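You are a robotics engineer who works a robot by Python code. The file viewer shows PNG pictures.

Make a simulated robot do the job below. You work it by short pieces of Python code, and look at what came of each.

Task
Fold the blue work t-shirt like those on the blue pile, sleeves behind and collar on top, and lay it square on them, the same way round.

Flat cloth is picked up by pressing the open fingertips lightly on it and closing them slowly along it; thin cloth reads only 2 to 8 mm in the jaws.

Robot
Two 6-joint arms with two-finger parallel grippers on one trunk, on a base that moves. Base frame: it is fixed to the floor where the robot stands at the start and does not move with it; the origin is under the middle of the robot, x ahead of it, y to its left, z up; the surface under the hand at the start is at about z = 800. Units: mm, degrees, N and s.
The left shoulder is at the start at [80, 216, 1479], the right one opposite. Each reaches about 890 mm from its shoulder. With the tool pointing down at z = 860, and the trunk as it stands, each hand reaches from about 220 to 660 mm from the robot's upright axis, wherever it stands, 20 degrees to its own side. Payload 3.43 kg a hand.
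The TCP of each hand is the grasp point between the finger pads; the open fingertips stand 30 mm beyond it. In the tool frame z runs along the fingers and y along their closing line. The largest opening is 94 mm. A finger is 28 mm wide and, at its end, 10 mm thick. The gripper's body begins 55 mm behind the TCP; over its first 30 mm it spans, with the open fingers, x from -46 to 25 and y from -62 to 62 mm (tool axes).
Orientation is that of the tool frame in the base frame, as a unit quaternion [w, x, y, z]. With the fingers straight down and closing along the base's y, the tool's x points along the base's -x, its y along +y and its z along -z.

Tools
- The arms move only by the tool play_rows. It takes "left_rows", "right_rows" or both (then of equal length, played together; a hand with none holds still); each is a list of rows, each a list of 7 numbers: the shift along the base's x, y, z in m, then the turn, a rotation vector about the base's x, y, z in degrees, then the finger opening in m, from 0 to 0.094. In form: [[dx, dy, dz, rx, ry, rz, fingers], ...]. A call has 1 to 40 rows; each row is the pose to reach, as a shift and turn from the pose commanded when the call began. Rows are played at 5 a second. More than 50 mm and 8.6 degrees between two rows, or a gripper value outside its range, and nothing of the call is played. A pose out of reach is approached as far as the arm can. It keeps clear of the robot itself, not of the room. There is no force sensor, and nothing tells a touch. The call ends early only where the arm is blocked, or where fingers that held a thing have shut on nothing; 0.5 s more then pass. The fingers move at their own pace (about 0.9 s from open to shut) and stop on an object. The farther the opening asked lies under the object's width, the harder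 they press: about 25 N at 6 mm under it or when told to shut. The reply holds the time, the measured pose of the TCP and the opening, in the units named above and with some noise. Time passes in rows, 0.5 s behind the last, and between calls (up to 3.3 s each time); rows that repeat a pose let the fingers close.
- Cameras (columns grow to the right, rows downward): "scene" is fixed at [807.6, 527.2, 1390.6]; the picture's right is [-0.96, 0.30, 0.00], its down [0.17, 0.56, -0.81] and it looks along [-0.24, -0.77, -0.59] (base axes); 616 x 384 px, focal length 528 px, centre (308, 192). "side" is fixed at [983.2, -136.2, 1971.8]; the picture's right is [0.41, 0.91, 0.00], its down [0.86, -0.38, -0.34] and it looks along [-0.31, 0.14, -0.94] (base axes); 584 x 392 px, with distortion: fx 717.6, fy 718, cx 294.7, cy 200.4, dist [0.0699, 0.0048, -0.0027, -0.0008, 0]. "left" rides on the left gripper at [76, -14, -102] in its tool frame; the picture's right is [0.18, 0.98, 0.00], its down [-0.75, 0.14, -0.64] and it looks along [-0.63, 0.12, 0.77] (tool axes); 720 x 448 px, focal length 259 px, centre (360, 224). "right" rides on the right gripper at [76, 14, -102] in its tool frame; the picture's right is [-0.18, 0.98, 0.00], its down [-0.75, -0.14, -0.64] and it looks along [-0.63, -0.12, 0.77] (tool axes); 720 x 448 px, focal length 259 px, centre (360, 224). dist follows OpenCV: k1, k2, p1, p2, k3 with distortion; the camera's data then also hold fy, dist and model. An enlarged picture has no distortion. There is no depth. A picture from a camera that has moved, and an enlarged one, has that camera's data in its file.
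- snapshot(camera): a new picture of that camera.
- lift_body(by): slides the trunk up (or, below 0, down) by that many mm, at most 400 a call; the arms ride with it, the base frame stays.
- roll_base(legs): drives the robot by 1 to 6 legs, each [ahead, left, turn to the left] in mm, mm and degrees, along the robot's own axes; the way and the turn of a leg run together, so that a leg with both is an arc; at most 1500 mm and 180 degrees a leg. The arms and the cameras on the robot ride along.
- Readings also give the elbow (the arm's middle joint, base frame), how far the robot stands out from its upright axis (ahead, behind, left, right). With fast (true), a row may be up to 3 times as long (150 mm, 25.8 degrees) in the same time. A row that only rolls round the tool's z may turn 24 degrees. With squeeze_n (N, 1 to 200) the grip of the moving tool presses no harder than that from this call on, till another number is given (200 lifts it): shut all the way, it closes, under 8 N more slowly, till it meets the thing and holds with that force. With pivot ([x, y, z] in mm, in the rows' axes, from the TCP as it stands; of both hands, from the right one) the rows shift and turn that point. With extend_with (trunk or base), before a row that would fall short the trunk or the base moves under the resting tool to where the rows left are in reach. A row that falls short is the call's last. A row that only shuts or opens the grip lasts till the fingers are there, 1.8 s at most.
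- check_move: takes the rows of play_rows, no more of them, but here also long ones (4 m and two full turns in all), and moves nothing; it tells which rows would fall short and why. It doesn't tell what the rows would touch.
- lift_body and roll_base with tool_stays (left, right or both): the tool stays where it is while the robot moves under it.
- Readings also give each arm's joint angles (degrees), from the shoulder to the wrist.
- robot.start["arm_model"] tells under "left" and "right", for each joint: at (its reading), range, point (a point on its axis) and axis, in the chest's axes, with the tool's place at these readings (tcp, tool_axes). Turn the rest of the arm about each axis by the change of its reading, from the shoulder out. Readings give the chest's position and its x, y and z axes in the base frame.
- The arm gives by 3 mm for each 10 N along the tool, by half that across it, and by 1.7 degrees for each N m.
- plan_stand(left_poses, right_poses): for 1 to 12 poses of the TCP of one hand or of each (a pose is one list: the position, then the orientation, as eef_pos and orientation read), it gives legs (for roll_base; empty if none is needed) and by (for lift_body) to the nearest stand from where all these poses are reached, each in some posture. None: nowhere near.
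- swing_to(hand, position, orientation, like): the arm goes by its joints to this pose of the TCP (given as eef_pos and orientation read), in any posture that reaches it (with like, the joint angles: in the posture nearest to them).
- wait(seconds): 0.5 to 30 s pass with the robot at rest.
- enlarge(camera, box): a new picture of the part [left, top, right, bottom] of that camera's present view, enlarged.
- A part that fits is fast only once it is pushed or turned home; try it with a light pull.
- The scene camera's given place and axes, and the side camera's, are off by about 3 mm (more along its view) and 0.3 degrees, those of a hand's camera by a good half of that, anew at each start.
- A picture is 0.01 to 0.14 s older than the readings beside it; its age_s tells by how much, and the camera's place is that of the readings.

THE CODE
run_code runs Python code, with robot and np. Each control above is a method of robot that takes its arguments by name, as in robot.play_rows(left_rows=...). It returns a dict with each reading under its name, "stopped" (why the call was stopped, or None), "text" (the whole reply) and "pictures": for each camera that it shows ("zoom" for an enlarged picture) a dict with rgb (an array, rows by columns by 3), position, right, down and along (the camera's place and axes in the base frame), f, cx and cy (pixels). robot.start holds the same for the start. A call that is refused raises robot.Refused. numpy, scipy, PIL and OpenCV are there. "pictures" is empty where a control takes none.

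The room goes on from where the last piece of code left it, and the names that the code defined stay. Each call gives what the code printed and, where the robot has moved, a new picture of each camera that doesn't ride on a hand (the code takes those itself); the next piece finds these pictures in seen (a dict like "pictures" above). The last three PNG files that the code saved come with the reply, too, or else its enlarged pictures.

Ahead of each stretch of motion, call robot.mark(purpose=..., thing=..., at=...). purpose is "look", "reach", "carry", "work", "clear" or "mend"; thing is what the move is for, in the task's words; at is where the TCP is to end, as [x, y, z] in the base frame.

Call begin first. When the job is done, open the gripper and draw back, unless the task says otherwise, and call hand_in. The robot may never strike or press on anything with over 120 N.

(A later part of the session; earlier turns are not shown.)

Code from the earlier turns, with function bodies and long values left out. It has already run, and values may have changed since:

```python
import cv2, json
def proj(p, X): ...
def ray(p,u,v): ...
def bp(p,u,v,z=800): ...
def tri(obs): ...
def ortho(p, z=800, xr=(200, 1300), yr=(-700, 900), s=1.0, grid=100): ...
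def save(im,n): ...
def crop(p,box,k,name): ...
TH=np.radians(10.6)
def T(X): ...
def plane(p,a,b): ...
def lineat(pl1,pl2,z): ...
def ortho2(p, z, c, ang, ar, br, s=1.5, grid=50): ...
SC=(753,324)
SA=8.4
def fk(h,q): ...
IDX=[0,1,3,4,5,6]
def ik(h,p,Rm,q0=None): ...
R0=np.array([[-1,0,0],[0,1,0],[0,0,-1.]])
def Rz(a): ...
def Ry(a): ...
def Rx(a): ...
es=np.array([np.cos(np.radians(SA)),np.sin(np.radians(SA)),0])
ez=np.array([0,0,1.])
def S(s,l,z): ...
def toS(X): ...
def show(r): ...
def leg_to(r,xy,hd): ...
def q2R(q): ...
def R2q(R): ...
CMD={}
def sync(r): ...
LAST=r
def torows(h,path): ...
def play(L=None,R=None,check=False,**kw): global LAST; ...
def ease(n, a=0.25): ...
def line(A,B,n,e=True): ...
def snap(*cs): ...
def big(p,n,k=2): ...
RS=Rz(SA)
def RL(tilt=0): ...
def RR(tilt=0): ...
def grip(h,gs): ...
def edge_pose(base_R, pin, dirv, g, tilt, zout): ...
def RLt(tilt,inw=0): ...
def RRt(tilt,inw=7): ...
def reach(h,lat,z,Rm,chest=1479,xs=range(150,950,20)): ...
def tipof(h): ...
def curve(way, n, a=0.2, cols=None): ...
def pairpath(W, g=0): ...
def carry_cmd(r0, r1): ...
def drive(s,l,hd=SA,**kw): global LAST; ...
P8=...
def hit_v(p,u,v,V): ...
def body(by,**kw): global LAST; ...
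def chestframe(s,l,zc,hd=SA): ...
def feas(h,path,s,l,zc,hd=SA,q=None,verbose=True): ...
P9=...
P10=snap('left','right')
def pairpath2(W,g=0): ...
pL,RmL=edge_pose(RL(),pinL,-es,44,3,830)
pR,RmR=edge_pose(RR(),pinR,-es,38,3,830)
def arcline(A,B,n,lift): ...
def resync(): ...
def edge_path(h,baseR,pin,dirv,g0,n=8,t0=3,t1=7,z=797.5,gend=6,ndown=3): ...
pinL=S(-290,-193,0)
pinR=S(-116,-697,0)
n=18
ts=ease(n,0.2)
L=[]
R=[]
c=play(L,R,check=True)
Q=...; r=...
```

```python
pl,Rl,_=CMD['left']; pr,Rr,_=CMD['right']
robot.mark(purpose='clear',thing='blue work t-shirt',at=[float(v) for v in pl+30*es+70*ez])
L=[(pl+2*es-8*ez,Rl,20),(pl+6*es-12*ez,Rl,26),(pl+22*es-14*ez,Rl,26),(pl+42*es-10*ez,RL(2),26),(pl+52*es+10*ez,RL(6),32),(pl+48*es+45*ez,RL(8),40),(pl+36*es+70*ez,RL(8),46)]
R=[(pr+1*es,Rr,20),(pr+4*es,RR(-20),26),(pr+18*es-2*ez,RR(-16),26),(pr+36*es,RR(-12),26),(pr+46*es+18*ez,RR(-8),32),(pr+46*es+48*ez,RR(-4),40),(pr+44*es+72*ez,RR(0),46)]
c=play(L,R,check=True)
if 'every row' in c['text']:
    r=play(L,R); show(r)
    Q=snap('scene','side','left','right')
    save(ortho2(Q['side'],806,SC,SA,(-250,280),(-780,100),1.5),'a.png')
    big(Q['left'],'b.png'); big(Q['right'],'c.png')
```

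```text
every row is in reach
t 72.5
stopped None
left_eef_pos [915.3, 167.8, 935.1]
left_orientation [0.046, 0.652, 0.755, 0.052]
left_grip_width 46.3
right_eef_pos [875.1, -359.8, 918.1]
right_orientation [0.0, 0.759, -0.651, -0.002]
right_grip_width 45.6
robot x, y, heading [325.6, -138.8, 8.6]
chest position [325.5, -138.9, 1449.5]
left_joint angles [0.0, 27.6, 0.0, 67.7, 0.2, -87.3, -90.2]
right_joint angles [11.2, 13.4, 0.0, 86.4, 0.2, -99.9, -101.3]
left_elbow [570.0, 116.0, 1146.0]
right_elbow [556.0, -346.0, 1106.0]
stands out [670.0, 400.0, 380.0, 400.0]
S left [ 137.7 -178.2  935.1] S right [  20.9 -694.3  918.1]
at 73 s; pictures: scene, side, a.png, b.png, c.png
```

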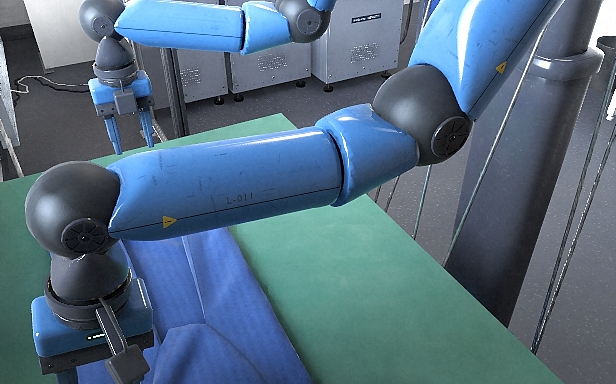

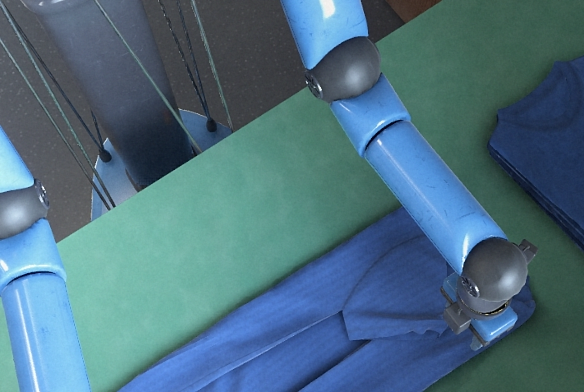

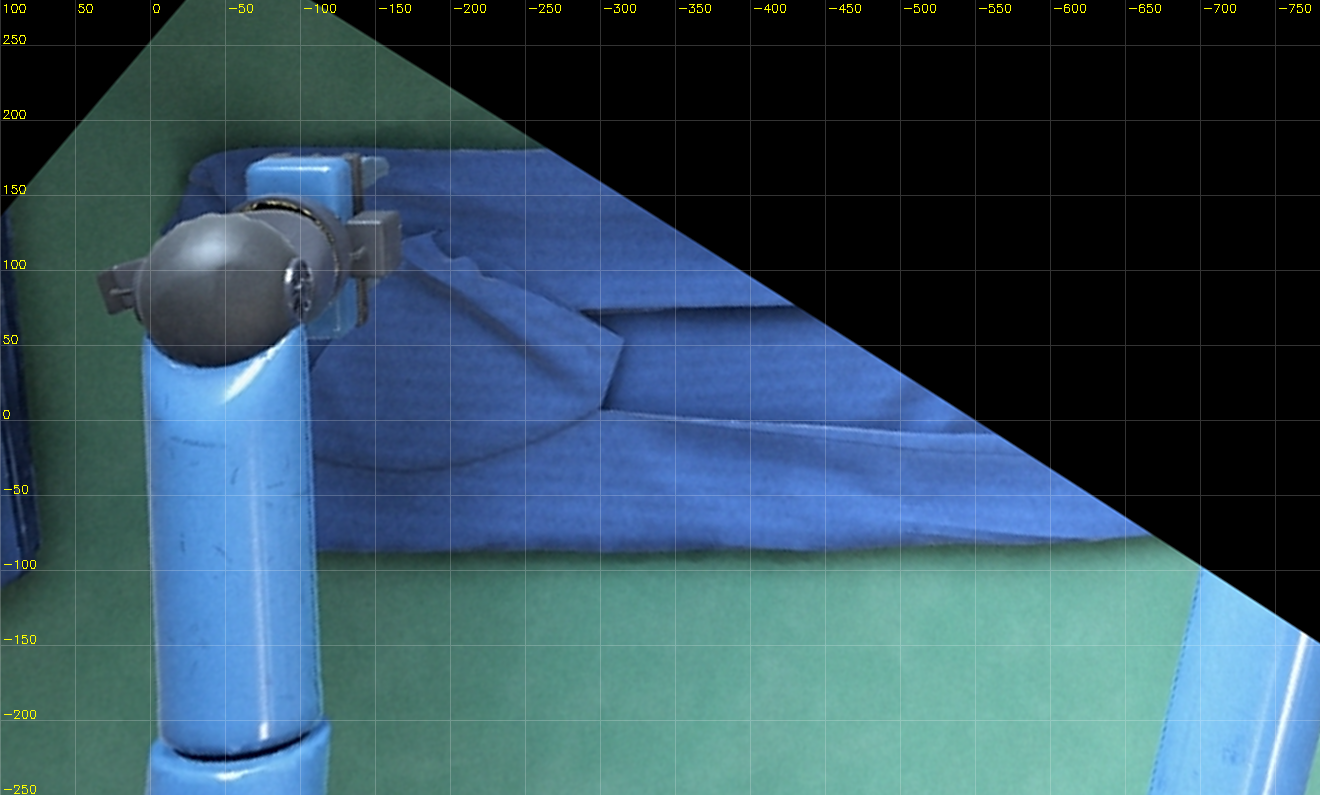

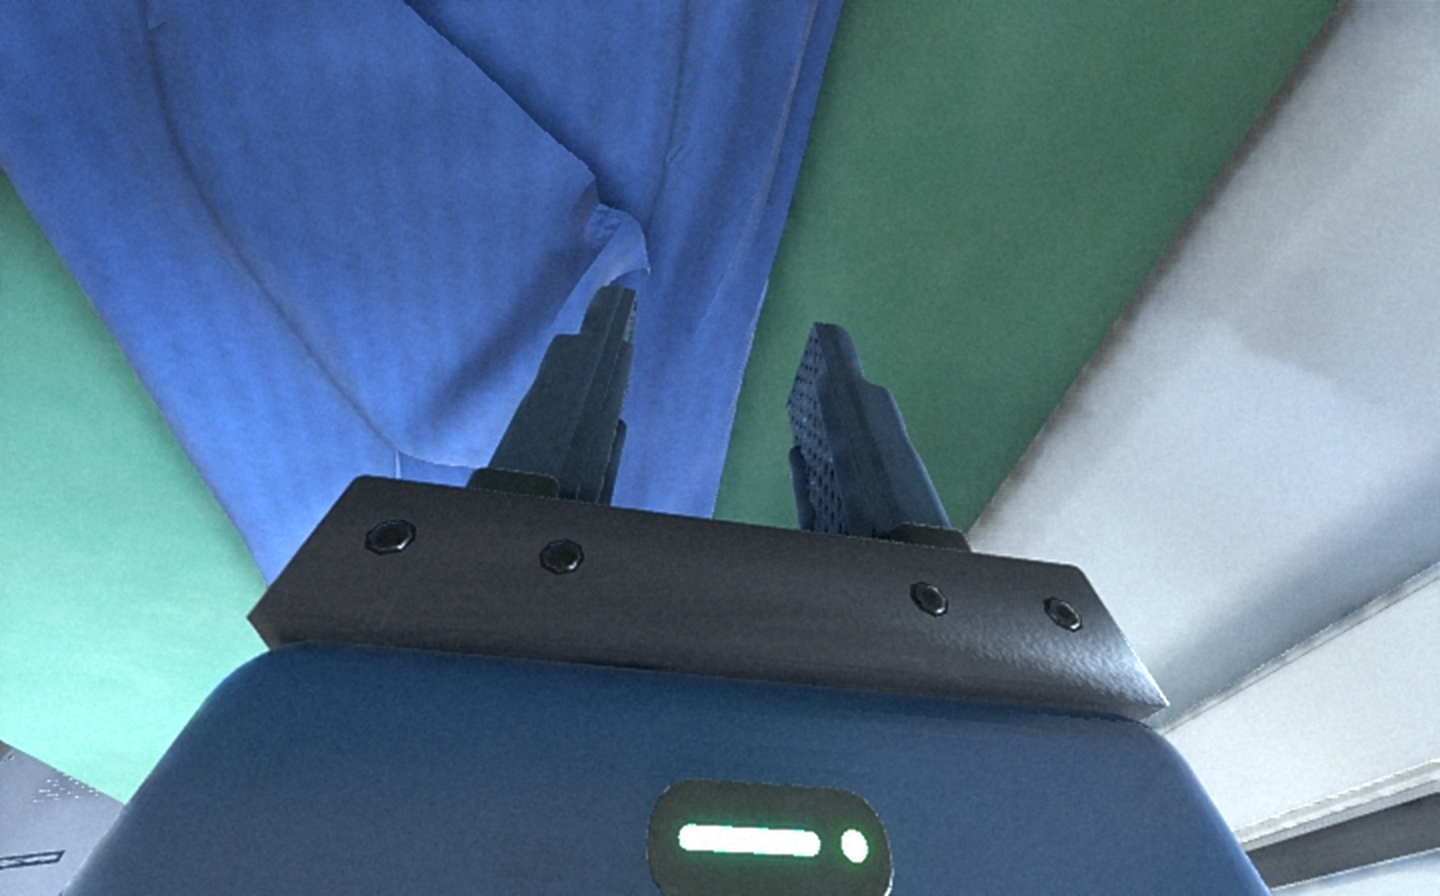

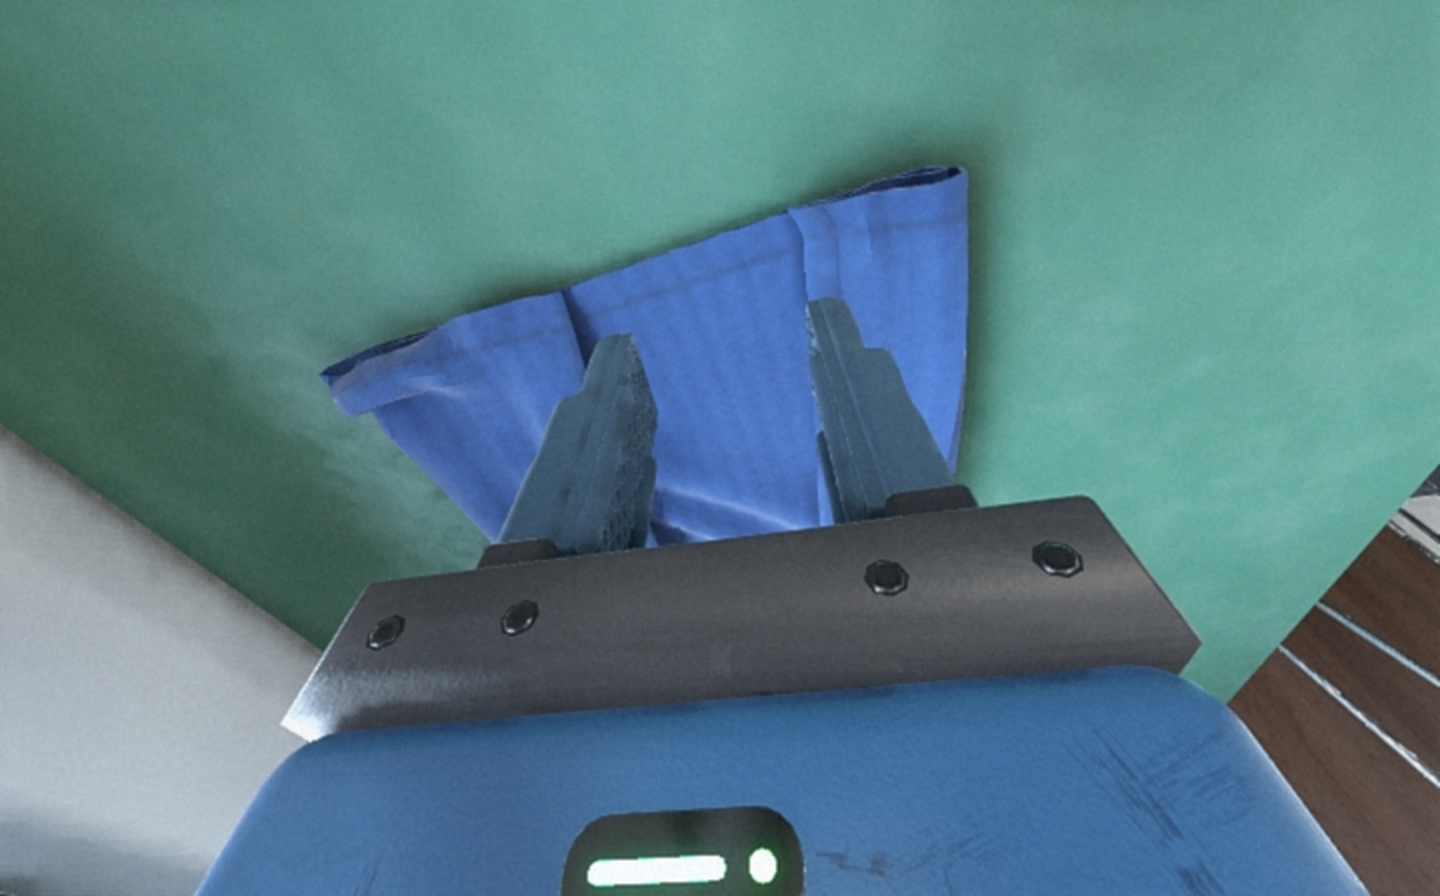

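```python
QH=Q
def hit_u(p,u,v,U):
    d=ray(p,u,v); n=np.array([np.cos(TH),np.sin(TH),0]); o=p['position']; return T(o+d*(U-o@n)/(d@n))
print('blob on back wall',hit_u(P9['right'],1435/2,480/2,1185))
for uv in [(1080,275),(1100,315),(1113,403),(1130,485),(1130,530)]:
    print(uv,hit_u(P8['right'],uv[0]/2,uv[1]/2,1135))
def wallview(p,U=None,V=None,ar=(700,2200),br=(0,800),s=0.6):
    n=np.array([np.cos(TH),np.sin(TH),0]); m=np.array([-n[1],n[0],0])
    H=int((ar[1]-ar[0])*s);W=int((br[1]-br[0])*s)
    A=ar[1]-(np.arange(H)+.5)/s; B=br[1]-(np.arange(W)+.5)/s
    X=(U*n+B[None,:,None]*m if U is not None else V*m+B[None,:,None]*n)+A[:,None,None]*ez
    uv=proj(p,X).astype(np.float32)-.5
    im=np.ascontiguousarray(cv2.remap(p['rgb'],uv[...,0],uv[...,1],cv2.INTER_CUBIC))
    for z in range(ar[0],ar[1],100): cv2.putText(im,'-'+str(z),(0,int((ar[1]-z)*s)+4),0,.4,(255,0,0),1)
    for b in range(br[0],br[1],100): cv2.putText(im,'|'+str(b),(int((br[1]-b)*s)-2,12),0,.4,(255,0,0),1)
    return im
save(np.hstack([wallview(P8['right'],U=1150),wallview(P9['right'],U=1150),wallview(P10['right'],U=1150)]),'a.png')
save(ortho2(QH['right'],804,SC,SA,(-130,260),(-780,-560),2.5),'b.png')
```

```text
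blob on back wall [1185.   420.7 1346.4]
(1080, 275) [1135.   356.4 1442.2]
(1100, 315) [1135.   383.2 1528.5]
(1113, 403) [1135.   377.2 1706.8]
(1130, 485) [1135.   382.4 1888.8]
(1130, 530) [1135.   363.7 1985.5]
at 73 s; pictures: a.png, b.png
```

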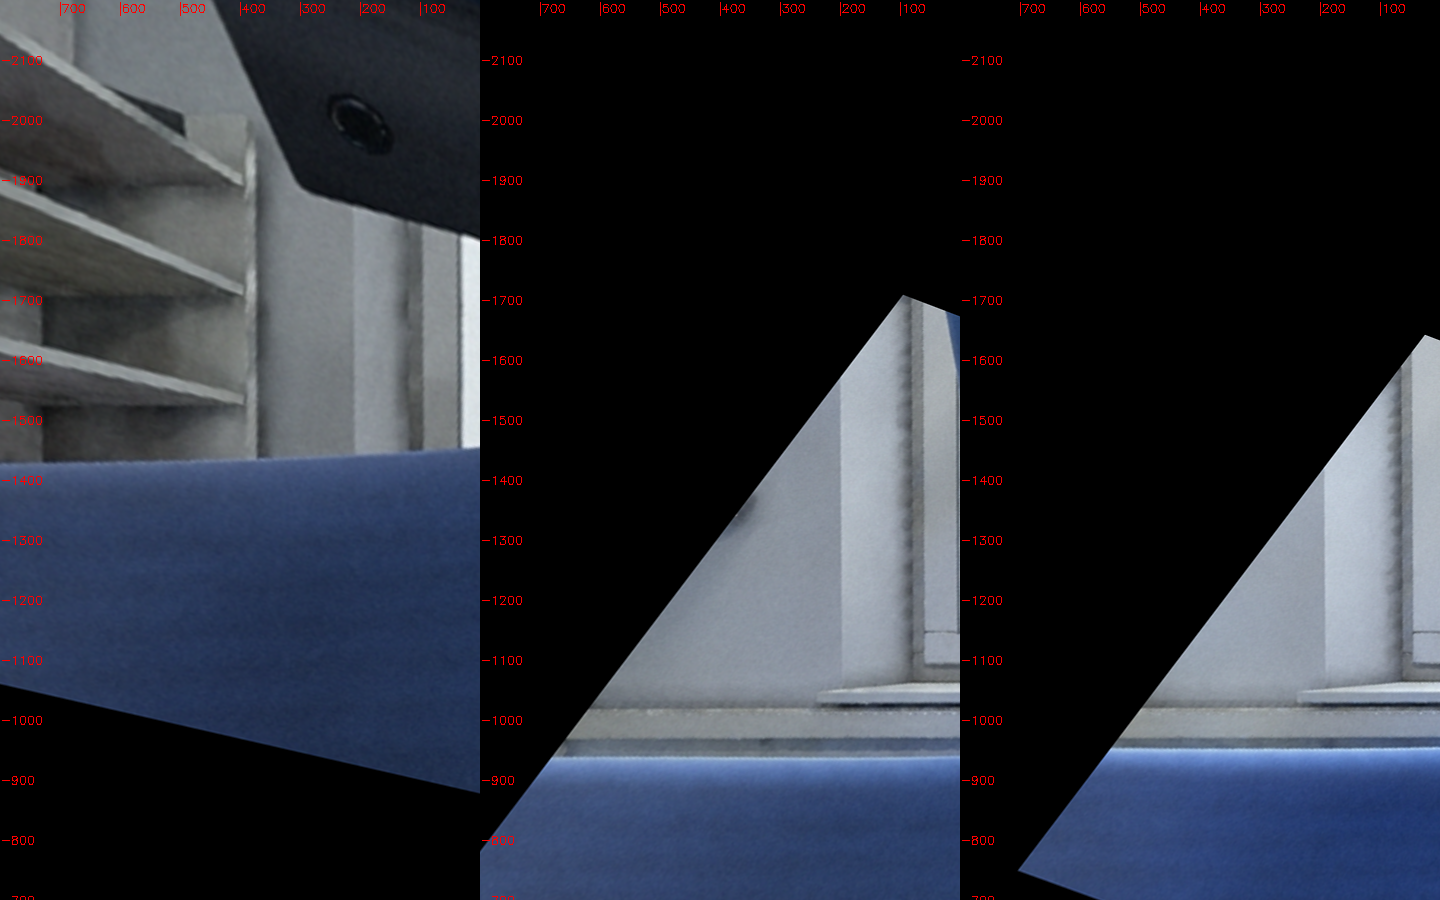

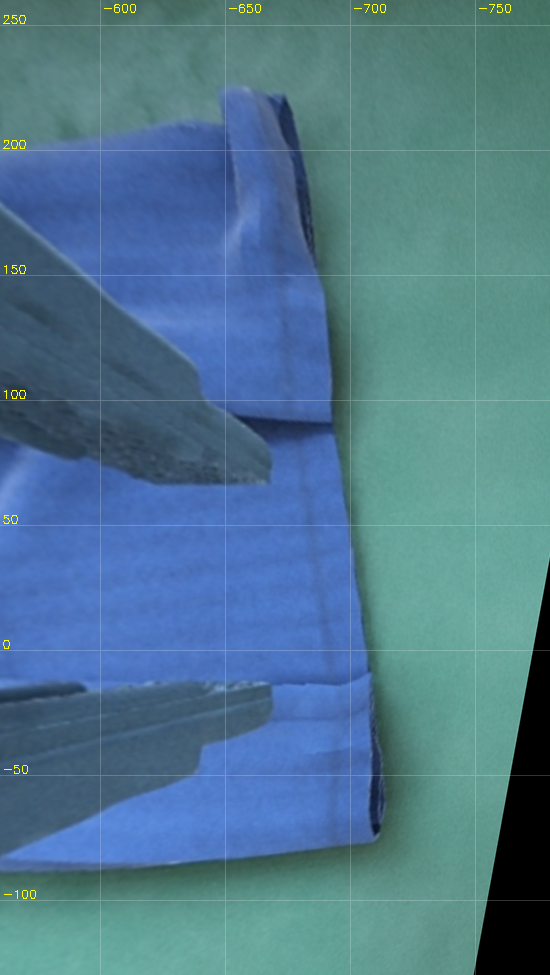

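```python
def segd(p1,q1,p2,q2):
    t=np.linspace(0,1,15)[:,None]; A=p1+(q1-p1)*t; d=q2-p2; dd=max(d@d,1e-9)
    u=np.clip((A-p2)@d/dd,0,1)[:,None]; return np.min(np.linalg.norm(A-(p2+u*d),axis=1))
def caps(h,q):
    P_,R_,pts=fk(h,q); sh,elb,fa,wr=pts[1],pts[3],pts[4],pts[5]; x,y,z=R_.T
    cam=P_+76*x+(-14 if h=='left' else 14)*y-102*z
    return [(sh,elb,62),(elb,fa,58),(fa,wr,50),(wr,wr,56),(wr,P_-100*z,45),(P_-85*z-30*y-8*x,P_-85*z+30*y-8*x,42),(cam,cam,32),(P_-55*z,P_+25*z,20)]
def clear(ql,qr):
    return min(segd(a,b,c,d)-r1-r2 for a,b,r1 in caps('left',ql) for c,d,r2 in caps('right',qr))
def evalpair(L,R,s,l,zc,hd,q0=None,pr=True):
    o,Qm=chestframe(s,l,zc,hd); ql=q0[0] if q0 else [0,20,0,70,0,-85,0]; qr=q0[1] if q0 else [0,20,0,70,0,-85,0]
    out=[]
    for (pl,Rl,_),(pr_,Rr,_) in zip(L,R):
        ql,e1=ik('left',Qm.T@(pl-o),Qm.T@Rl,ql); qr,e2=ik('right',Qm.T@(pr_-o),Qm.T@Rr,qr)
        out.append((e1,e2,clear(ql,qr),ql.copy(),qr.copy()))
    if pr:
        QL=np.array([o_[3] for o_ in out]);QR=np.array([o_[4] for o_ in out])
        print('err',round(max(o_[0] for o_ in out),1),round(max(o_[1] for o_ in out),1),'clear',[int(o_[2]) for o_ in out])
        print('  L',QL.min(0).round()[IDX],QL.max(0).round()[IDX]); print('  R',QR.min(0).round()[IDX],QR.max(0).round()[IDX])
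    return out
BASEPOLY=np.array([(287,0),(275,130),(245,290),(150,308),(-15,292),(-200,215),(-335,90),(-335,-90),(-200,-215),(-15,-292),(150,-308),(245,-290),(275,-130)],float)
def basecheck(s,l,hd):
    o=S(s,l,0);Qm=Rz(hd); TT=lambda p:T(o+Qm@np.array([p[0],p[1],0]))[:2]
    poly=np.array([TT(p) for p in BASEPOLY],np.float32)
    dl=[-cv2.pointPolygonTest(poly,(float(u),float(v)),True) for u,v in [(475,-615),(512,-615),(475,-650)]]
    dl2=[-cv2.pointPolygonTest(poly,(float(u),float(v)),True) for u,v in [(475,650),(512,650)]]
    st=420-max(TT((60,152))[0],TT((60,-152))[0])
    return 'leg R %d, leg L %d, stays %d'%(min(dl),min(dl2),st)
def tp(s,l,z,tilt=0,lat=0,yaw=0,roll=0,g=0):
    # fingertips at (s,l,z); tilt: fingers lean to +s; lat: fingers lean to +l; closing along l turned by yaw
    Rm=RS@Rz(yaw)@Ry(-tilt)@Rx(lat)@Rz(roll)@R0
    return (S(s,l,z)-30*Rm[:,2],Rm,g)
for st in [(-520,-540,-25),(-515,-520,-20),(-530,-560,-30),(-505,-500,-15)]:
  for zc in (1449,1400):
    print(st,zc,basecheck(st[0],st[1],SA+st[2]))
    evalpair([tp(128,-672,800,10,3,7),tp(128,-650,800,10,7,7)],[tp(-42,-695,800,0,3,4),tp(-42,-672,800,0,7,4)],st[0],st[1],zc,SA+st[2])
```

```text
(-520, -540, -25) 1449 leg R 44, leg L 729, stays 37
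err 1.5 0.0 clear [-8, -7]
  L [-10.  46.  12. -14. -57.  48.] [ -9.  47.  12. -11. -54.  49.]
  R [-33.  28.  47.   3. -76.   2.] [-32.  28.  48.   7. -75.   2.]
(-520, -540, -25) 1400 leg R 44, leg L 729, stays 37
err 0.0 0.0 clear [-15, -16]
  L [-10.  35.  45. -12. -77.  44.] [ -9.  35.  45.  -9. -74.  44.]
  R [-33.  25.  61.   3. -87.   3.] [-32.  25.  62.   7. -86.   3.]
(-515, -520, -20) 1449 leg R 42, leg L 703, stays 41
err 21.2 0.0 clear [-19, -18]
  L [-17.  47.  12. -14. -56.  50.] [-16.  48.  12. -11. -54.  51.]
  R [-26.  22.  57.   3. -80.   1.] [-25.  22.  58.   7. -79.   1.]
(-515, -520, -20) 1400 leg R 42, leg L 703, stays 41
err 0.0 0.0 clear [-8, -9]
  L [-17.  45.  25. -13. -69.  48.] [-17.  45.  26. -10. -66.  49.]
  R [-26.  20.  70.   3. -90.   1.] [-25.  20.  70.   7. -89.   2.]
(-530, -560, -30) 1449 leg R 49, leg L 757, stays 39
err 0.0 0.0 clear [-16, -17]
  L [ -2.  34.  37. -13. -68.  43.] [ -1.  34.  37.  -9. -65.  43.]
  R [-39.  38.  27.   3. -68.   2.] [-39.  39.  30.   8. -66.   3.]
(-530, -560, -30) 1400 leg R 49, leg L 757, stays 39
err 0.0 0.0 clear [-21, -22]
  L [ -2.  29.  54. -12. -80.  41.] [ -1.  29.  55.  -9. -78.  41.]
  R [-39.  32.  49.   3. -82.   4.] [-39.  33.  51.   7. -81.   4.]
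(-505, -500, -15) 1449 leg R 28, leg L 678, stays 41
err 38.9 0.0 clear [-27, -27]
  L [-24.  48.  12. -14. -56.  52.] [-23.  48.  12. -11. -53.  53.]
  R [-19.  15.  67.   3. -83.  -2.] [-18.  16.  68.   7. -83.  -1.]
(-505, -500, -15) 1400 leg R 28, leg L 678, stays 41
err 14.7 0.0 clear [-16, -15]
  L [-24.  52.  12. -13. -62.  51.] [-24.  52.  12. -11. -59.  52.]
  R [-19.  14.  78.   3. -93.  -1.] [-18.  14.  78.   7. -92.  -0.]
at 73 s; pictures: none, as the robot has not moved
```

```python
Q0=([0,35,0,45,0,-75,-130],[-30,25,0,60,0,-85,0])
for st in [(-525,-540,-25),(-535,-560,-30),(-540,-580,-33)]:
  for zc in (1449,1410):
    print(st,zc,basecheck(st[0],st[1],SA+st[2]))
    evalpair([tp(140,-668,800,10,3,6,180),tp(140,-648,800,10,7,6,180),tp(135,-580,920,14,-5,3,180),tp(130,-510,1040,20,-15,0,180)],
             [tp(-45,-695,800,10,3,6),tp(-45,-672,800,10,7,6),tp(-50,-595,920,14,12,3),tp(-55,-520,1040,20,15,0)],st[0],st[1],zc,SA+st[2],Q0)
```

```text
(-525, -540, -25) 1449 leg R 48, leg L 729, stays 42
err 9.8 0.0 clear [37, 35, 25, 3]
  L [  -8.   16.   12.  -14. -101. -168.] [  15.   47.  107.   12.  -53. -133.]
  R [-50.  17.  60.   3. -97.  -1.] [-32.  20. 100.   9. -70.  24.]
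(-525, -540, -25) 1410 leg R 48, leg L 729, stays 42
err 0.0 0.0 clear [24, 21, 14, 2]
  L [  -9.   19.   34.  -12. -107. -167.] [  15.   40.  111.   12.  -68. -136.]
  R [ -50.   18.   69.    3. -103.    0.] [-32.  23. 104.   9. -78.  24.]
(-535, -560, -30) 1449 leg R 53, leg L 758, stays 44
err 1.0 0.0 clear [24, 22, 16, -8]
  L [  -1.   15.   27.  -13. -102. -172.] [  25.   39.  109.   13.  -61. -138.]
  R [-55.  22.  48.   3. -94.   0.] [-39.  27.  92.   9. -65.  24.]
(-535, -560, -30) 1410 leg R 53, leg L 758, stays 44
err 0.0 0.0 clear [14, 11, 4, -7]
  L [  -1.   18.   46.  -12. -109. -171.] [  25.   33.  112.   14.  -73. -141.]
  R [ -55.   23.   60.    3. -100.    2.] [-39.  28.  96.   8. -74.  24.]
(-540, -580, -33) 1449 leg R 47, leg L 780, stays 45
err 15.4 0.0 clear [13, 10, 8, -24]
  L [   5.   14.   39.  -12. -104. -172.] [  31.   33.  110.   14.  -66. -142.]
  R [-59.  26.  39.   3. -91.   2.] [-43.  33.  87.   8. -61.  25.]
(-540, -580, -33) 1410 leg R 47, leg L 780, stays 45
err 7.7 0.0 clear [6, 2, -4, -19]
  L [   5.   16.   53.  -12. -110. -172.] [  32.   29.  114.   15.  -76. -144.]
  R [-59.  27.  53.   2. -97.   3.] [-43.  31.  90.   8. -71.  25.]
at 73 s; pictures: none, as the robot has not moved
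```

```python
NM=['upper','elbow','fore','wrist','tool','body','cam','fing']
def closest(ql,qr,k=2):
    o=sorted((segd(a,b,c,d)-r1-r2,NM[i],NM[j]) for i,(a,b,r1) in enumerate(caps('left',ql)) for j,(c,d,r2) in enumerate(caps('right',qr)))
    return [(int(a),b,c) for a,b,c in o[:k]]
Q1=([0,35,0,45,0,-75,40],[-30,25,0,60,0,-85,0])
def test(st,zc,L,R,q0=Q1):
    print(st,zc,basecheck(st[0],st[1],SA+st[2]))
    o=evalpair(L,R,st[0],st[1],zc,SA+st[2],q0,pr=False)
    for x in o: print('  ',round(x[0],1),round(x[1],1),closest(x[3],x[4]),x[3].round()[IDX],x[4].round()[IDX])
for st,zc in [((-520,-520,-20),1400),((-525,-540,-25),1430),((-510,-490,-15),1350)]:
    test(st,zc,[tp(140,-668,800,12,3,6),tp(140,-648,800,12,7,6),tp(135,-580,920,16,-8,3),tp(130,-520,1020,24,-20,0)],
               [tp(-45,-695,800,14,3,6),tp(-45,-672,800,14,7,6),tp(-50,-595,920,20,10,3),tp(-55,-530,1020,28,10,0)])
```

```text
(-520, -520, -20) 1400 leg R 46, leg L 703, stays 46
   0.7 0.0 [(30, 'cam', 'body'), (40, 'cam', 'tool')] [-16.  51.  12. -12. -57.  49.] [-25.  10.  82.   3. -79.  -2.]
   0.9 0.0 [(30, 'cam', 'body'), (40, 'cam', 'tool')] [-16.  51.  12. -15. -60.  50.] [-26.  11.  81.   7. -78.  -2.]
   0.0 0.0 [(25, 'fore', 'body'), (34, 'elbow', 'body')] [ -5.  23.  86.  -0. -90.  27.] [-36.  10. 103.   5. -91.  12.]
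   0.0 0.0 [(19, 'fore', 'body'), (27, 'elbow', 'body')] [  7.  17. 109.  14. -98.  14.] [-47.  14. 114.  -3. -99.  23.]
(-525, -540, -25) 1430 leg R 48, leg L 729, stays 42
   0.0 0.0 [(31, 'cam', 'body'), (36, 'fore', 'wrist')] [ -9.  42.  26. -11. -61.  45.] [-32.  16.  69.   3. -71.   0.]
   0.0 0.0 [(30, 'cam', 'body'), (34, 'fore', 'wrist')] [ -9.  42.  25. -15. -63.  47.] [-33.  16.  68.   7. -71.  -0.]
   0.0 0.0 [(24, 'fore', 'body'), (32, 'elbow', 'body')] [  3.  18.  87.   1. -87.  24.] [-42.  14.  92.   5. -84.  13.]
   0.0 0.0 [(10, 'fore', 'body'), (16, 'elbow', 'body')] [ 16.  13. 109.  16. -95.  10.] [-53.  16. 105.  -3. -92.  24.]
(-510, -490, -15) 1350 leg R 37, leg L 669, stays 46
   1.7 0.0 [(30, 'cam', 'body'), (39, 'cam', 'tool')] [-24.  56.  12. -12. -63.  50.] [-16.   5.  98.   4. -89.  -5.]
   1.6 0.0 [(29, 'cam', 'body'), (39, 'cam', 'tool')] [-24.  56.  12. -15. -66.  51.] [-17.   6.  97.   8. -89.  -4.]
   0.0 0.0 [(26, 'fore', 'body'), (34, 'cam', 'body')] [-14.  28.  85.  -2. -96.  31.] [ -27.    7.  115.    7. -102.   10.]
   0.0 0.0 [(29, 'fore', 'body'), (40, 'elbow', 'body')] [  -3.   24.  109.   12. -104.   20.] [ -39.   14.  126.   -2. -110.   21.]
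at 73 s; pictures: none, as the robot has not moved
```

```python
for latL,tl_,tr_,latR in [(-40,10,25,0),(-45,10,35,0),(-45,15,35,10),(-35,10,40,-10)]:
    test((-523,-240,-23),1410,[tp(128,-260,1000,22,-25,0),tp(126,-170,915,16,(latL-25)/2,0),tp(124,-83,828,tl_,latL,0)],
               [tp(-58,-262,1000,28,8,0),tp(-60,-170,915,(28+tr_)/2,(8+latR)/2,0),tp(-62,-83,828,tr_,latR,0)])
print('F4 grip')
Q2=([20,10,0,80,0,-85,0],[-20,35,0,50,0,-75,0])
for st in [(-523,-240,20),(-520,-200,20),(-520,-160,15),(-510,-150,10)]:
    test(st,1410,[tp(-68,-50,800,12,-4),tp(-68,-80,800,12,-8)],[tp(160,-45,800,12,-4),tp(160,-75,800,12,-8)],Q2)
```

```text
(-523, -240, -23) 1410 leg R 235, leg L 430, stays 33
   0.0 0.0 [(26, 'fore', 'body'), (30, 'elbow', 'body')] [ 11.  15. 105.  20. -93.  13.] [-48.  13. 109.  -4. -94.  22.]
   0.0 0.0 [(1, 'elbow', 'body'), (7, 'fore', 'body')] [ 27.  13.  90.  33. -90.  -4.] [-60.  18.  87. -13. -81.  36.]
   0.0 0.0 [(-37, 'elbow', 'wrist'), (-31, 'elbow', 'fore')] [ 40.  22.  60.  41. -87. -25.] [-69.  33.  48. -20. -65.  52.]
(-523, -240, -23) 1410 leg R 235, leg L 430, stays 33
   0.0 0.0 [(26, 'fore', 'body'), (30, 'elbow', 'body')] [ 11.  15. 105.  20. -93.  13.] [-48.  13. 109.  -4. -94.  22.]
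   0.0 0.0 [(3, 'elbow', 'body'), (11, 'fore', 'body')] [ 28.  14.  89.  36. -90.  -6.] [-62.  16.  89. -16. -77.  38.]
   0.0 0.0 [(-15, 'upper', 'wrist'), (-13, 'elbow', 'wrist')] [ 42.  24.  53.  45. -88. -29.] [-72.  29.  52. -30. -60.  60.]
(-523, -240, -23) 1410 leg R 235, leg L 430, stays 33
   0.0 0.0 [(26, 'fore', 'body'), (30, 'elbow', 'body')] [ 11.  15. 105.  20. -93.  13.] [-48.  13. 109.  -4. -94.  22.]
   0.0 0.0 [(12, 'elbow', 'body'), (20, 'fore', 'body')] [ 28.  14.  89.  36. -90.  -6.] [-60.  14.  91. -11. -74.  34.]
   0.0 0.0 [(10, 'upper', 'wrist'), (13, 'elbow', 'wrist')] [ 42.  22.  57.  47. -86. -32.] [-69.  22.  61. -21. -53.  50.]
(-523, -240, -23) 1410 leg R 235, leg L 430, stays 33
   0.0 0.0 [(26, 'fore', 'body'), (30, 'elbow', 'body')] [ 11.  15. 105.  20. -93.  13.] [-48.  13. 109.  -4. -94.  22.]
   0.0 0.0 [(-10, 'elbow', 'body'), (-2, 'fore', 'body')] [ 26.  13.  91.  31. -90.  -3.] [-65.  17.  86. -23. -78.  42.]
   0.0 0.0 [(-41, 'elbow', 'wrist'), (-39, 'upper', 'wrist')] [ 38.  20.  65.  36. -87. -21.] [-76.  37.  34. -44. -62.  75.]
F4 grip
(-523, -240, 20) 1410 leg R 313, leg L 344, stays 48
   0.0 39.2 [(42, 'body', 'cam'), (49, 'tool', 'cam')] [-23.   8.  84.   3. -80.   3.] [-18.  52.  12. -12. -55.  45.]
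   0.0 33.6 [(46, 'body', 'cam'), (51, 'wrist', 'fore')] [-25.   8.  83.   7. -79.   4.] [-17.  52.  12. -16. -57.  45.]
(-520, -200, 20) 1410 leg R 352, leg L 304, stays 44
   0.0 19.3 [(47, 'wrist', 'fore'), (53, 'fore', 'fore')] [-29.   8.  83.   2. -79.   8.] [-16.  51.  12. -12. -55.  42.]
   0.0 14.4 [(45, 'wrist', 'fore'), (50, 'wrist', 'elbow')] [-31.   9.  83.   6. -78.   9.] [-15.  51.  12. -16. -58.  43.]
(-520, -160, 15) 1410 leg R 383, leg L 274, stays 53
   0.0 17.5 [(40, 'wrist', 'fore'), (45, 'wrist', 'elbow')] [-30.   6.  86.   1. -80.  15.] [-18.  51.  12. -12. -55.  39.]
   0.0 13.1 [(39, 'wrist', 'fore'), (41, 'wrist', 'elbow')] [-32.   7.  85.   4. -78.  16.] [-16.  51.  12. -15. -57.  40.]
(-510, -150, 10) 1410 leg R 379, leg L 278, stays 55
   0.0 22.2 [(39, 'wrist', 'fore'), (45, 'fore', 'fore')] [-27.   2.  91.   0. -80.  17.] [-22.  51.  12. -12. -54.  39.]
   0.0 17.7 [(38, 'wrist', 'fore'), (41, 'wrist', 'elbow')] [-29.   3.  90.   4. -79.  18.] [-21.  51.  12. -15. -57.  39.]
at 73 s; pictures: none, as the robot has not moved
```

```python
Q=snap('scene','side')
za=robot.enlarge(camera='side',box=[0,0,300,220])['pictures']['zoom']
zb=robot.enlarge(camera='scene',box=[330,0,616,384])['pictures']['zoom']
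for st in [(-492,-70,0),(-495,-50,0),(-500,-90,0)]:
    test(st,1410,[tp(128,-260,1000,22,-22,0),tp(126,-170,915,16,-30,0),tp(124,-83,828,10,-38,0)],
               [tp(-58,-262,1000,28,5,0),tp(-60,-170,915,24,0,0),tp(-62,-83,828,20,-5,0)],([-20,20,0,90,0,-90,20],[0,0,0,120,0,-90,0]))
    test(st,1410,[tp(-68,-50,800,20,-4),tp(-68,-80,800,20,-8)],[tp(160,-45,800,15,-4),tp(160,-75,800,15,-8)],Q2)
print([basecheck(-490+(-523+490)*t,-395+(-530+395)*t,SA-23*t) for t in (0,.25,.5,.75,1)])
```

```text
(-492, -70, 0) 1410 leg R 431, leg L 219, stays 48
   0.0 0.0 [(44, 'cam', 'body'), (58, 'cam', 'fing')] [-35.  36.  72.   6. -78.  31.] [ -1. -11. 138.   5. -98.   1.]
   0.0 0.0 [(48, 'cam', 'body'), (67, 'cam', 'tool')] [-22.  28.  70.  23. -72.  16.] [-24. -10. 122. -10. -90.  22.]
   0.0 0.0 [(47, 'elbow', 'wrist'), (52, 'cam', 'body')] [ -9.  29.  49.  39. -67.  -6.] [-40.  -1.  98. -17. -85.  40.]
(-492, -70, 0) 1410 leg R 431, leg L 219, stays 48
   0.0 4.7 [(39, 'wrist', 'elbow'), (45, 'wrist', 'fore')] [-34.  -6.  98.  -8. -73.  35.] [-27.  50.  12. -13. -51.  34.]
   0.0 1.3 [(37, 'wrist', 'elbow'), (43, 'fore', 'elbow')] [-36.  -4.  96.  -5. -71.  35.] [-25.  50.  12. -17. -53.  36.]
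(-495, -50, 0) 1410 leg R 451, leg L 199, stays 51
   0.0 0.0 [(44, 'cam', 'body'), (58, 'cam', 'fing')] [-36.  39.  67.   6. -76.  32.] [  4. -10. 137.   7. -99.  -2.]
   0.0 0.0 [(48, 'cam', 'body'), (67, 'cam', 'tool')] [-24.  30.  66.  22. -71.  17.] [-20. -11. 122.  -8. -89.  19.]
   0.0 0.0 [(52, 'cam', 'body'), (55, 'elbow', 'wrist')] [-12.  31.  47.  39. -65.  -5.] [-37.  -3.  99. -16. -84.  37.]
(-495, -50, 0) 1410 leg R 451, leg L 199, stays 51
   0.0 0.2 [(35, 'wrist', 'elbow'), (41, 'fore', 'elbow')] [-37.  -4.  96.  -9. -74.  37.] [-25.  50.  12. -13. -51.  32.]
   0.0 0.2 [(49, 'wrist', 'elbow'), (55, 'wrist', 'fore')] [-38.  -2.  94.  -6. -71.  38.] [-23.  55.   2. -18. -47.  36.]
(-500, -90, 0) 1410 leg R 412, leg L 239, stays 57
   0.0 0.0 [(44, 'cam', 'body'), (58, 'cam', 'fing')] [-33.  35.  73.   8. -79.  29.] [ -5. -10. 136.   3. -98.   5.]
   0.0 0.0 [(48, 'cam', 'body'), (64, 'fore', 'body')] [-20.  28.  69.  24. -73.  14.] [-27.  -8. 119. -11. -90.  25.]
   0.0 0.0 [(38, 'elbow', 'wrist'), (44, 'elbow', 'fore')] [ -7.  30.  47.  40. -68.  -9.] [-41.   2.  94. -17. -85.  42.]
(-500, -90, 0) 1410 leg R 412, leg L 239, stays 57
   0.0 16.9 [(44, 'wrist', 'elbow'), (47, 'wrist', 'fore')] [-30.  -6.  98.  -7. -73.  31.] [-28.  51.  12. -13. -51.  36.]
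   0.0 13.2 [(41, 'wrist', 'elbow'), (45, 'wrist', 'fore')] [-32.  -5.  97.  -4. -71.  32.] [-27.  50.  12. -17. -53.  37.]
['leg R 110, leg L 544, stays 59', 'leg R 63, leg L 594, stays 54', 'leg R 32, leg L 639, stays 49', 'leg R 46, leg L 677, stays 46', 'leg R 49, leg L 717, stays 44']
at 73 s; pictures: 123_zoom.png, 124_zoom.png
```

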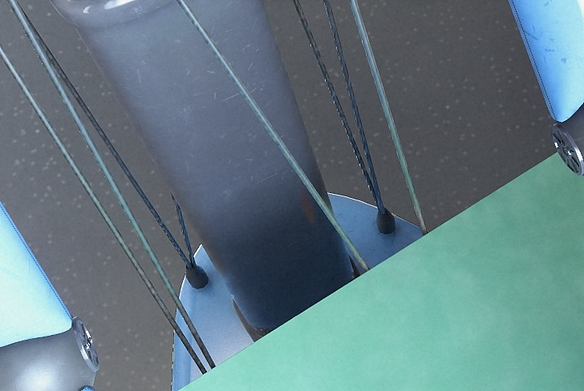

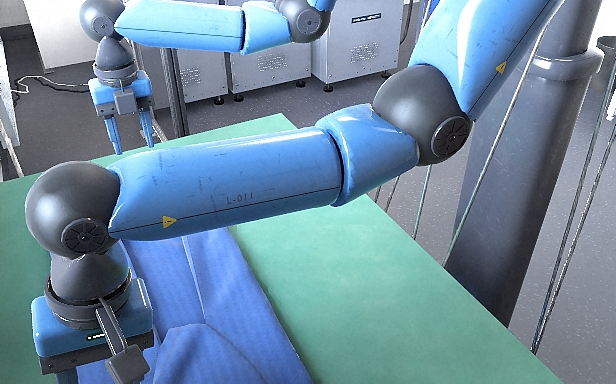

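```python
def relb(X): return (Rz(-8.6)@(np.array(X)-[325.6,-138.8,0])).round()
sd=plane(za,(365,267),(180,0)); so=plane(za,(424,232),(353,0)); r1=plane(za,(203,372),(0,50)); r2=plane(za,(213,366),(12,0))
c1=plane(Q['scene'],(447,265),(556,0)); c2=plane(Q['scene'],(375,203),(388,180)); c3=plane(Q['scene'],(386,212),(398,178)); c4=plane(Q['scene'],(414,238),(431,168))
for n1,a in [('diag',sd),('outer',so),('r1',r1),('r2',r2)]:
    for n2,b in [('c1',c1),('c2',c2),('c3',c3),('c4',c4)]:
        print(n1,n2,[relb(lineat(a,b,z))[:2] for z in (290,780,1100)])
```

```text
diag c1 [array([189., 111.]), array([-4., 42.]), array([-131.,   -4.])]
diag c2 [array([610., 122.]), array([264.,  49.]), array([37.,  1.])]
diag c3 [array([391., 116.]), array([200.,  47.]), array([74.,  2.])]
diag c4 [array([217., 112.]), array([110.,  45.]), array([42.,  2.])]
outer c1 [array([197., 117.]), array([ 97., 120.]), array([ 32., 121.])]
outer c2 [array([503.,  31.]), array([285.,  67.]), array([143.,  91.])]
outer c3 [array([350.,  73.]), array([233.,  81.]), array([158.,  86.])]
outer c4 [array([216., 111.]), array([164., 100.]), array([130.,  93.])]
r1 c1 [array([-174., -168.]), array([-262., -157.]), array([-319., -149.])]
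r1 c2 [array([ 282., -155.]), array([  31., -148.]), array([-135., -144.])]
r1 c3 [array([ 121., -160.]), array([   7., -149.]), array([ -67., -142.])]
r1 c4 [array([ -47., -165.]), array([ -77., -151.]), array([ -96., -142.])]
r2 c1 [array([-149., -149.]), array([-221., -125.]), array([-268., -109.])]
r2 c2 [array([ 277., -160.]), array([  49., -132.]), array([ -99., -114.])]
r2 c3 [array([ 124., -157.]), array([  24., -131.]), array([ -40., -115.])]
r2 c4 [array([ -35., -152.]), array([ -56., -129.]), array([ -70., -115.])]
at 73 s; pictures: none, as the robot has not moved
```

```python
def basecheck(s,l,hd):
    o=S(s,l,0);Qm=Rz(hd); TT=lambda p:T(o+Qm@np.array([p[0],p[1],0]))[:2]
    poly=np.array([TT(p) for p in BASEPOLY],np.float32)
    dl=[-cv2.pointPolygonTest(poly,(float(u),float(v)),True) for u,v in [(475,-615),(512,-615),(475,-650)]]
    dl2=[-cv2.pointPolygonTest(poly,(float(u),float(v)),True) for u,v in [(475,650),(512,650)]]
    st=418-max(TT(p)[0] for p in [(112,45),(99,120),(50,-140)])
    return 'leg R %d, leg L %d, stays %d, wall %d, u,v %s'%(min(dl),min(dl2),st,697-poly[:,1].max(),TT((0,0)))
for zc in (1390,1370):
    test((-530,-535,-23),zc,[tp(140,-668,800,12,3,6),tp(140,-648,800,12,7,6),tp(137,-600,900,16,-8,3),tp(134,-548,1000,24,-22,0)],
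               [tp(-45,-695,800,14,3,6),tp(-45,-672,800,14,7,6),tp(-48,-612,900,20,8,3),tp(-52,-552,1000,30,8,0)])
    st=(-516,-70,0)
    test(st,zc,[tp(122,-258,1000,24,-22,0),tp(123,-170,915,16,-30,0),tp(124,-83,828,12,-38,0)],
               [tp(-64,-262,1000,30,8,0),tp(-63,-170,915,24,0,0),tp(-62,-83,828,18,-8,0)],([-20,20,0,90,0,-90,20],[0,0,0,120,0,-90,0]))
    test(st,zc,[tp(-68,-50,800,15,-4),tp(-68,-80,800,15,-8)],[tp(160,-45,800,15,-4),tp(160,-75,800,15,-8)],Q2)
print(basecheck(-542,-245,SA-23))
```

```text
(-530, -535, -23) 1390 leg R 52, leg L 722, stays 27, wall 751, u,v [ 249.6 -334.3]
   0.0 0.0 [(30, 'fore', 'wrist'), (31, 'cam', 'body')] [-11.  40.  37. -11. -70.  44.] [-30.  14.  79.   3. -79.   0.]
   0.0 0.0 [(27, 'fore', 'wrist'), (30, 'cam', 'body')] [-11.  40.  36. -14. -72.  44.] [-30.  15.  78.   7. -78.   0.]
   0.0 0.0 [(22, 'fore', 'body'), (30, 'elbow', 'body')] [ -2.  22.  84.  -0. -89.  26.] [-39.  13.  96.   4. -89.  12.]
   0.0 0.0 [(17, 'fore', 'body'), (22, 'elbow', 'body')] [ 11.  17. 106.  17. -95.  13.] [-49.  15. 109.  -5. -94.  22.]
(-516, -70, 0) 1390 leg R 434, leg L 220, stays 22, wall 265, u,v [281.4 129.8]
   0.0 0.0 [(47, 'cam', 'body'), (56, 'cam', 'fing')] [-34.  38.  71.   6. -78.  30.] [   2.   -8.  138.    9. -100.   -0.]
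   0.0 0.0 [(48, 'cam', 'body'), (66, 'fore', 'body')] [-21.  32.  67.  23. -74.  16.] [-23.  -6. 122.  -9. -93.  20.]
   0.0 0.0 [(32, 'elbow', 'wrist'), (38, 'elbow', 'fore')] [ -9.  32.  48.  39. -67.  -7.] [-38.   4.  96. -17. -90.  38.]
(-516, -70, 0) 1390 leg R 434, leg L 220, stays 22, wall 265, u,v [281.4 129.8]
   0.0 11.2 [(20, 'wrist', 'elbow'), (22, 'wrist', 'fore')] [-30.  -0.  97.  -4. -81.  30.] [-26.  53.  12. -12. -53.  32.]
   0.0 7.9 [(17, 'wrist', 'elbow'), (20, 'wrist', 'fore')] [-32.   1.  95.  -1. -79.  31.] [-24.  52.  12. -16. -55.  34.]
(-530, -535, -23) 1370 leg R 52, leg L 722, stays 27, wall 751, u,v [ 249.6 -334.3]
   0.0 0.0 [(27, 'fore', 'wrist'), (31, 'cam', 'body')] [-11.  38.  44. -10. -75.  43.] [-30.  14.  83.   3. -83.   0.]
   0.0 0.0 [(24, 'fore', 'wrist'), (30, 'fore', 'fore')] [-11.  38.  44. -13. -78.  43.] [-30.  15.  82.   7. -82.   1.]
   0.0 0.0 [(16, 'fore', 'body'), (24, 'elbow', 'body')] [ -2.  23.  87.  -0. -92.  26.] [-39.  14.  99.   4. -92.  12.]
   0.0 0.0 [(16, 'fore', 'body'), (22, 'elbow', 'body')] [ 11.  19. 108.  17. -98.  14.] [-49.  17. 111.  -5. -98.  22.]
(-516, -70, 0) 1370 leg R 434, leg L 220, stays 22, wall 265, u,v [281.4 129.8]
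   0.0 0.0 [(47, 'cam', 'body'), (56, 'cam', 'fing')] [-34.  39.  73.   6. -81.  30.] [   2.   -5.  140.    9. -104.    1.]
   0.0 0.0 [(48, 'cam', 'body'), (63, 'fore', 'body')] [-21.  32.  70.  23. -77.  17.] [-23.  -5. 124.  -9. -97.  20.]
   0.0 0.0 [(33, 'elbow', 'wrist'), (39, 'elbow', 'fore')] [ -9.  31.  54.  38. -71.  -4.] [-38.   5.  99. -17. -94.  37.]
(-516, -70, 0) 1370 leg R 434, leg L 220, stays 22, wall 265, u,v [281.4 129.8]
   0.0 2.1 [(14, 'wrist', 'elbow'), (19, 'wrist', 'fore')] [-30.  -0. 100.  -4. -85.  30.] [-26.  54.  12. -12. -55.  32.]
   0.0 0.0 [(22, 'wrist', 'elbow'), (26, 'wrist', 'fore')] [-32.   1.  98.  -1. -83.  31.] [-24.  57.   5. -17. -53.  35.]
leg R 241, leg L 438, stays 28, wall 461, u,v [248.7 -44.1]
at 73 s; pictures: none, as the robot has not moved
```

```python
robot.mark(purpose='reach',thing='hem of the blue work t-shirt',at=[float(v) for v in S(140,-668,830)])
r=drive(-531,-533,SA-23); show(r); print(r.get('cut short'))
b=toS([*r['robot x, y, heading'][:2],0]); print(basecheck(b[0],b[1],r['robot x, y, heading'][2]))
```

```text
base in S [-527.3 -530.4    0. ] cmd-meas [array([ 1.7, -3. ,  1. ]), array([ 1. , -3. , -1.1])]
t 74.3
stopped None
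left_eef_pos [969.7, -223.9, 934.0]
left_orientation [0.056, 0.79, 0.61, 0.04]
left_grip_width 46.3
right_eef_pos [726.1, -694.2, 919.5]
right_orientation [-0.001, -0.613, 0.79, 0.001]
right_grip_width 45.6
robot x, y, heading [308.8, -277.7, -14.5]
chest position [307.3, -273.7, 1449.5]
left_joint angles [0.1, 27.7, 0.0, 67.6, 0.2, -87.3, -90.2]
right_joint angles [11.2, 13.5, 0.0, 86.4, 0.2, -100.0, -101.3]
left_elbow [632.0, -139.0, 1146.0]
right_elbow [437.0, -559.0, 1106.0]
stands out [670.0, 390.0, 350.0, 400.0]
S left [ 134.3 -573.7  934. ] S right [ -175.4 -1003.3   919.5]
None
leg R 52, leg L 717, stays 25, wall 747, u,v [ 252.5 -329.8]
at 74 s; pictures: scene, side
```

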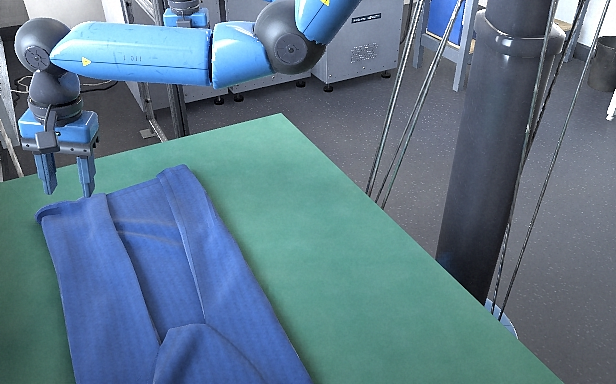

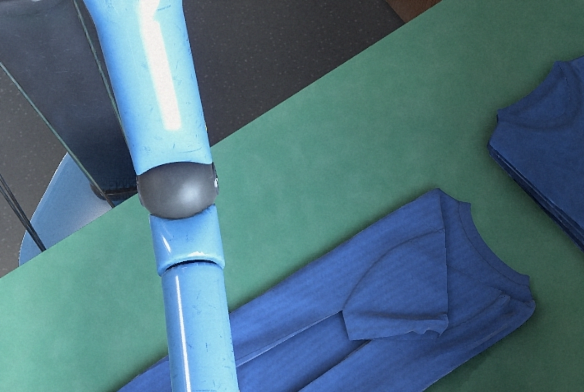

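```python
resync()
RH=RS@Rz(6)@Ry(-12)@R0; dH=-(RS@Rz(6))[:,1]
pinL=S(136,-648,0); pinR=S(-48,-671,0)
pL,RmL=edge_pose(RH,pinL,dH,54,3,838+80); pR,RmR=edge_pose(RH,pinR,dH,54,3,838+80)
L=line(CMD['left'],(pL,RmL,54),19); R=arcline(CMD['right'],(pR,RmR,54),19,0)
b=toS([*LAST['robot x, y, heading'][:2],0])
evalpair(L,R,b[0],b[1],1449,LAST['robot x, y, heading'][2],(LAST['left_joint angles'],LAST['right_joint angles']))
c=play(L,R,check=True)
if 'every row' in c['text']:
    r=play(L,R); r=body(-80); show(r)
    Q=snap('left','right')
    a=ortho2(Q['left'],804,SC,SA,(30,260),(-780,-560),2.5)
    b=ortho2(Q['right'],804,SC,SA,(-150,80),(-780,-560),2.5)
    save(np.hstack([a,b]),'a.png'); big(Q['left'],'b.png'); big(Q['right'],'c.png')
```

```text
err 0.0 0.0 clear [307, 307, 307, 307, 307, 298, 271, 244, 219, 196, 174, 150, 117, 84, 57, 40, 31, 25, 19]
  L [-13.  27.  53. -10. -87. -88.] [  0.  37.  68.   0. -83.  42.]
  R [ -29.   10.   87.    0. -101.  -99.] [ 10.  15.  93.   5. -92.   1.]
every row is in reach
t 80.2
stopped None
left_eef_pos [982.3, -329.4, 869.8]
left_orientation [0.099, -0.121, 0.987, 0.039]
left_grip_width 52.4
right_eef_pos [803.7, -379.6, 868.3]
right_orientation [0.102, -0.121, 0.987, 0.04]
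right_grip_width 54.7
robot x, y, heading [304.6, -277.0, -14.6]
chest position [305.7, -278.4, 1369.2]
left_joint angles [-12.7, 38.0, 0.0, 52.1, -10.2, -83.3, 41.8]
right_joint angles [-28.2, 15.2, 0.0, 88.5, 3.2, -91.5, 0.2]
left_elbow [661.0, -205.0, 1107.0]
right_elbow [456.0, -476.0, 1029.0]
stands out [710.0, 390.0, 350.0, 350.0]
S left [ 131.4 -679.9  869.8] S right [ -52.6 -703.5  868.3]
at 80 s; pictures: scene, side, a.png, b.png, c.png
```

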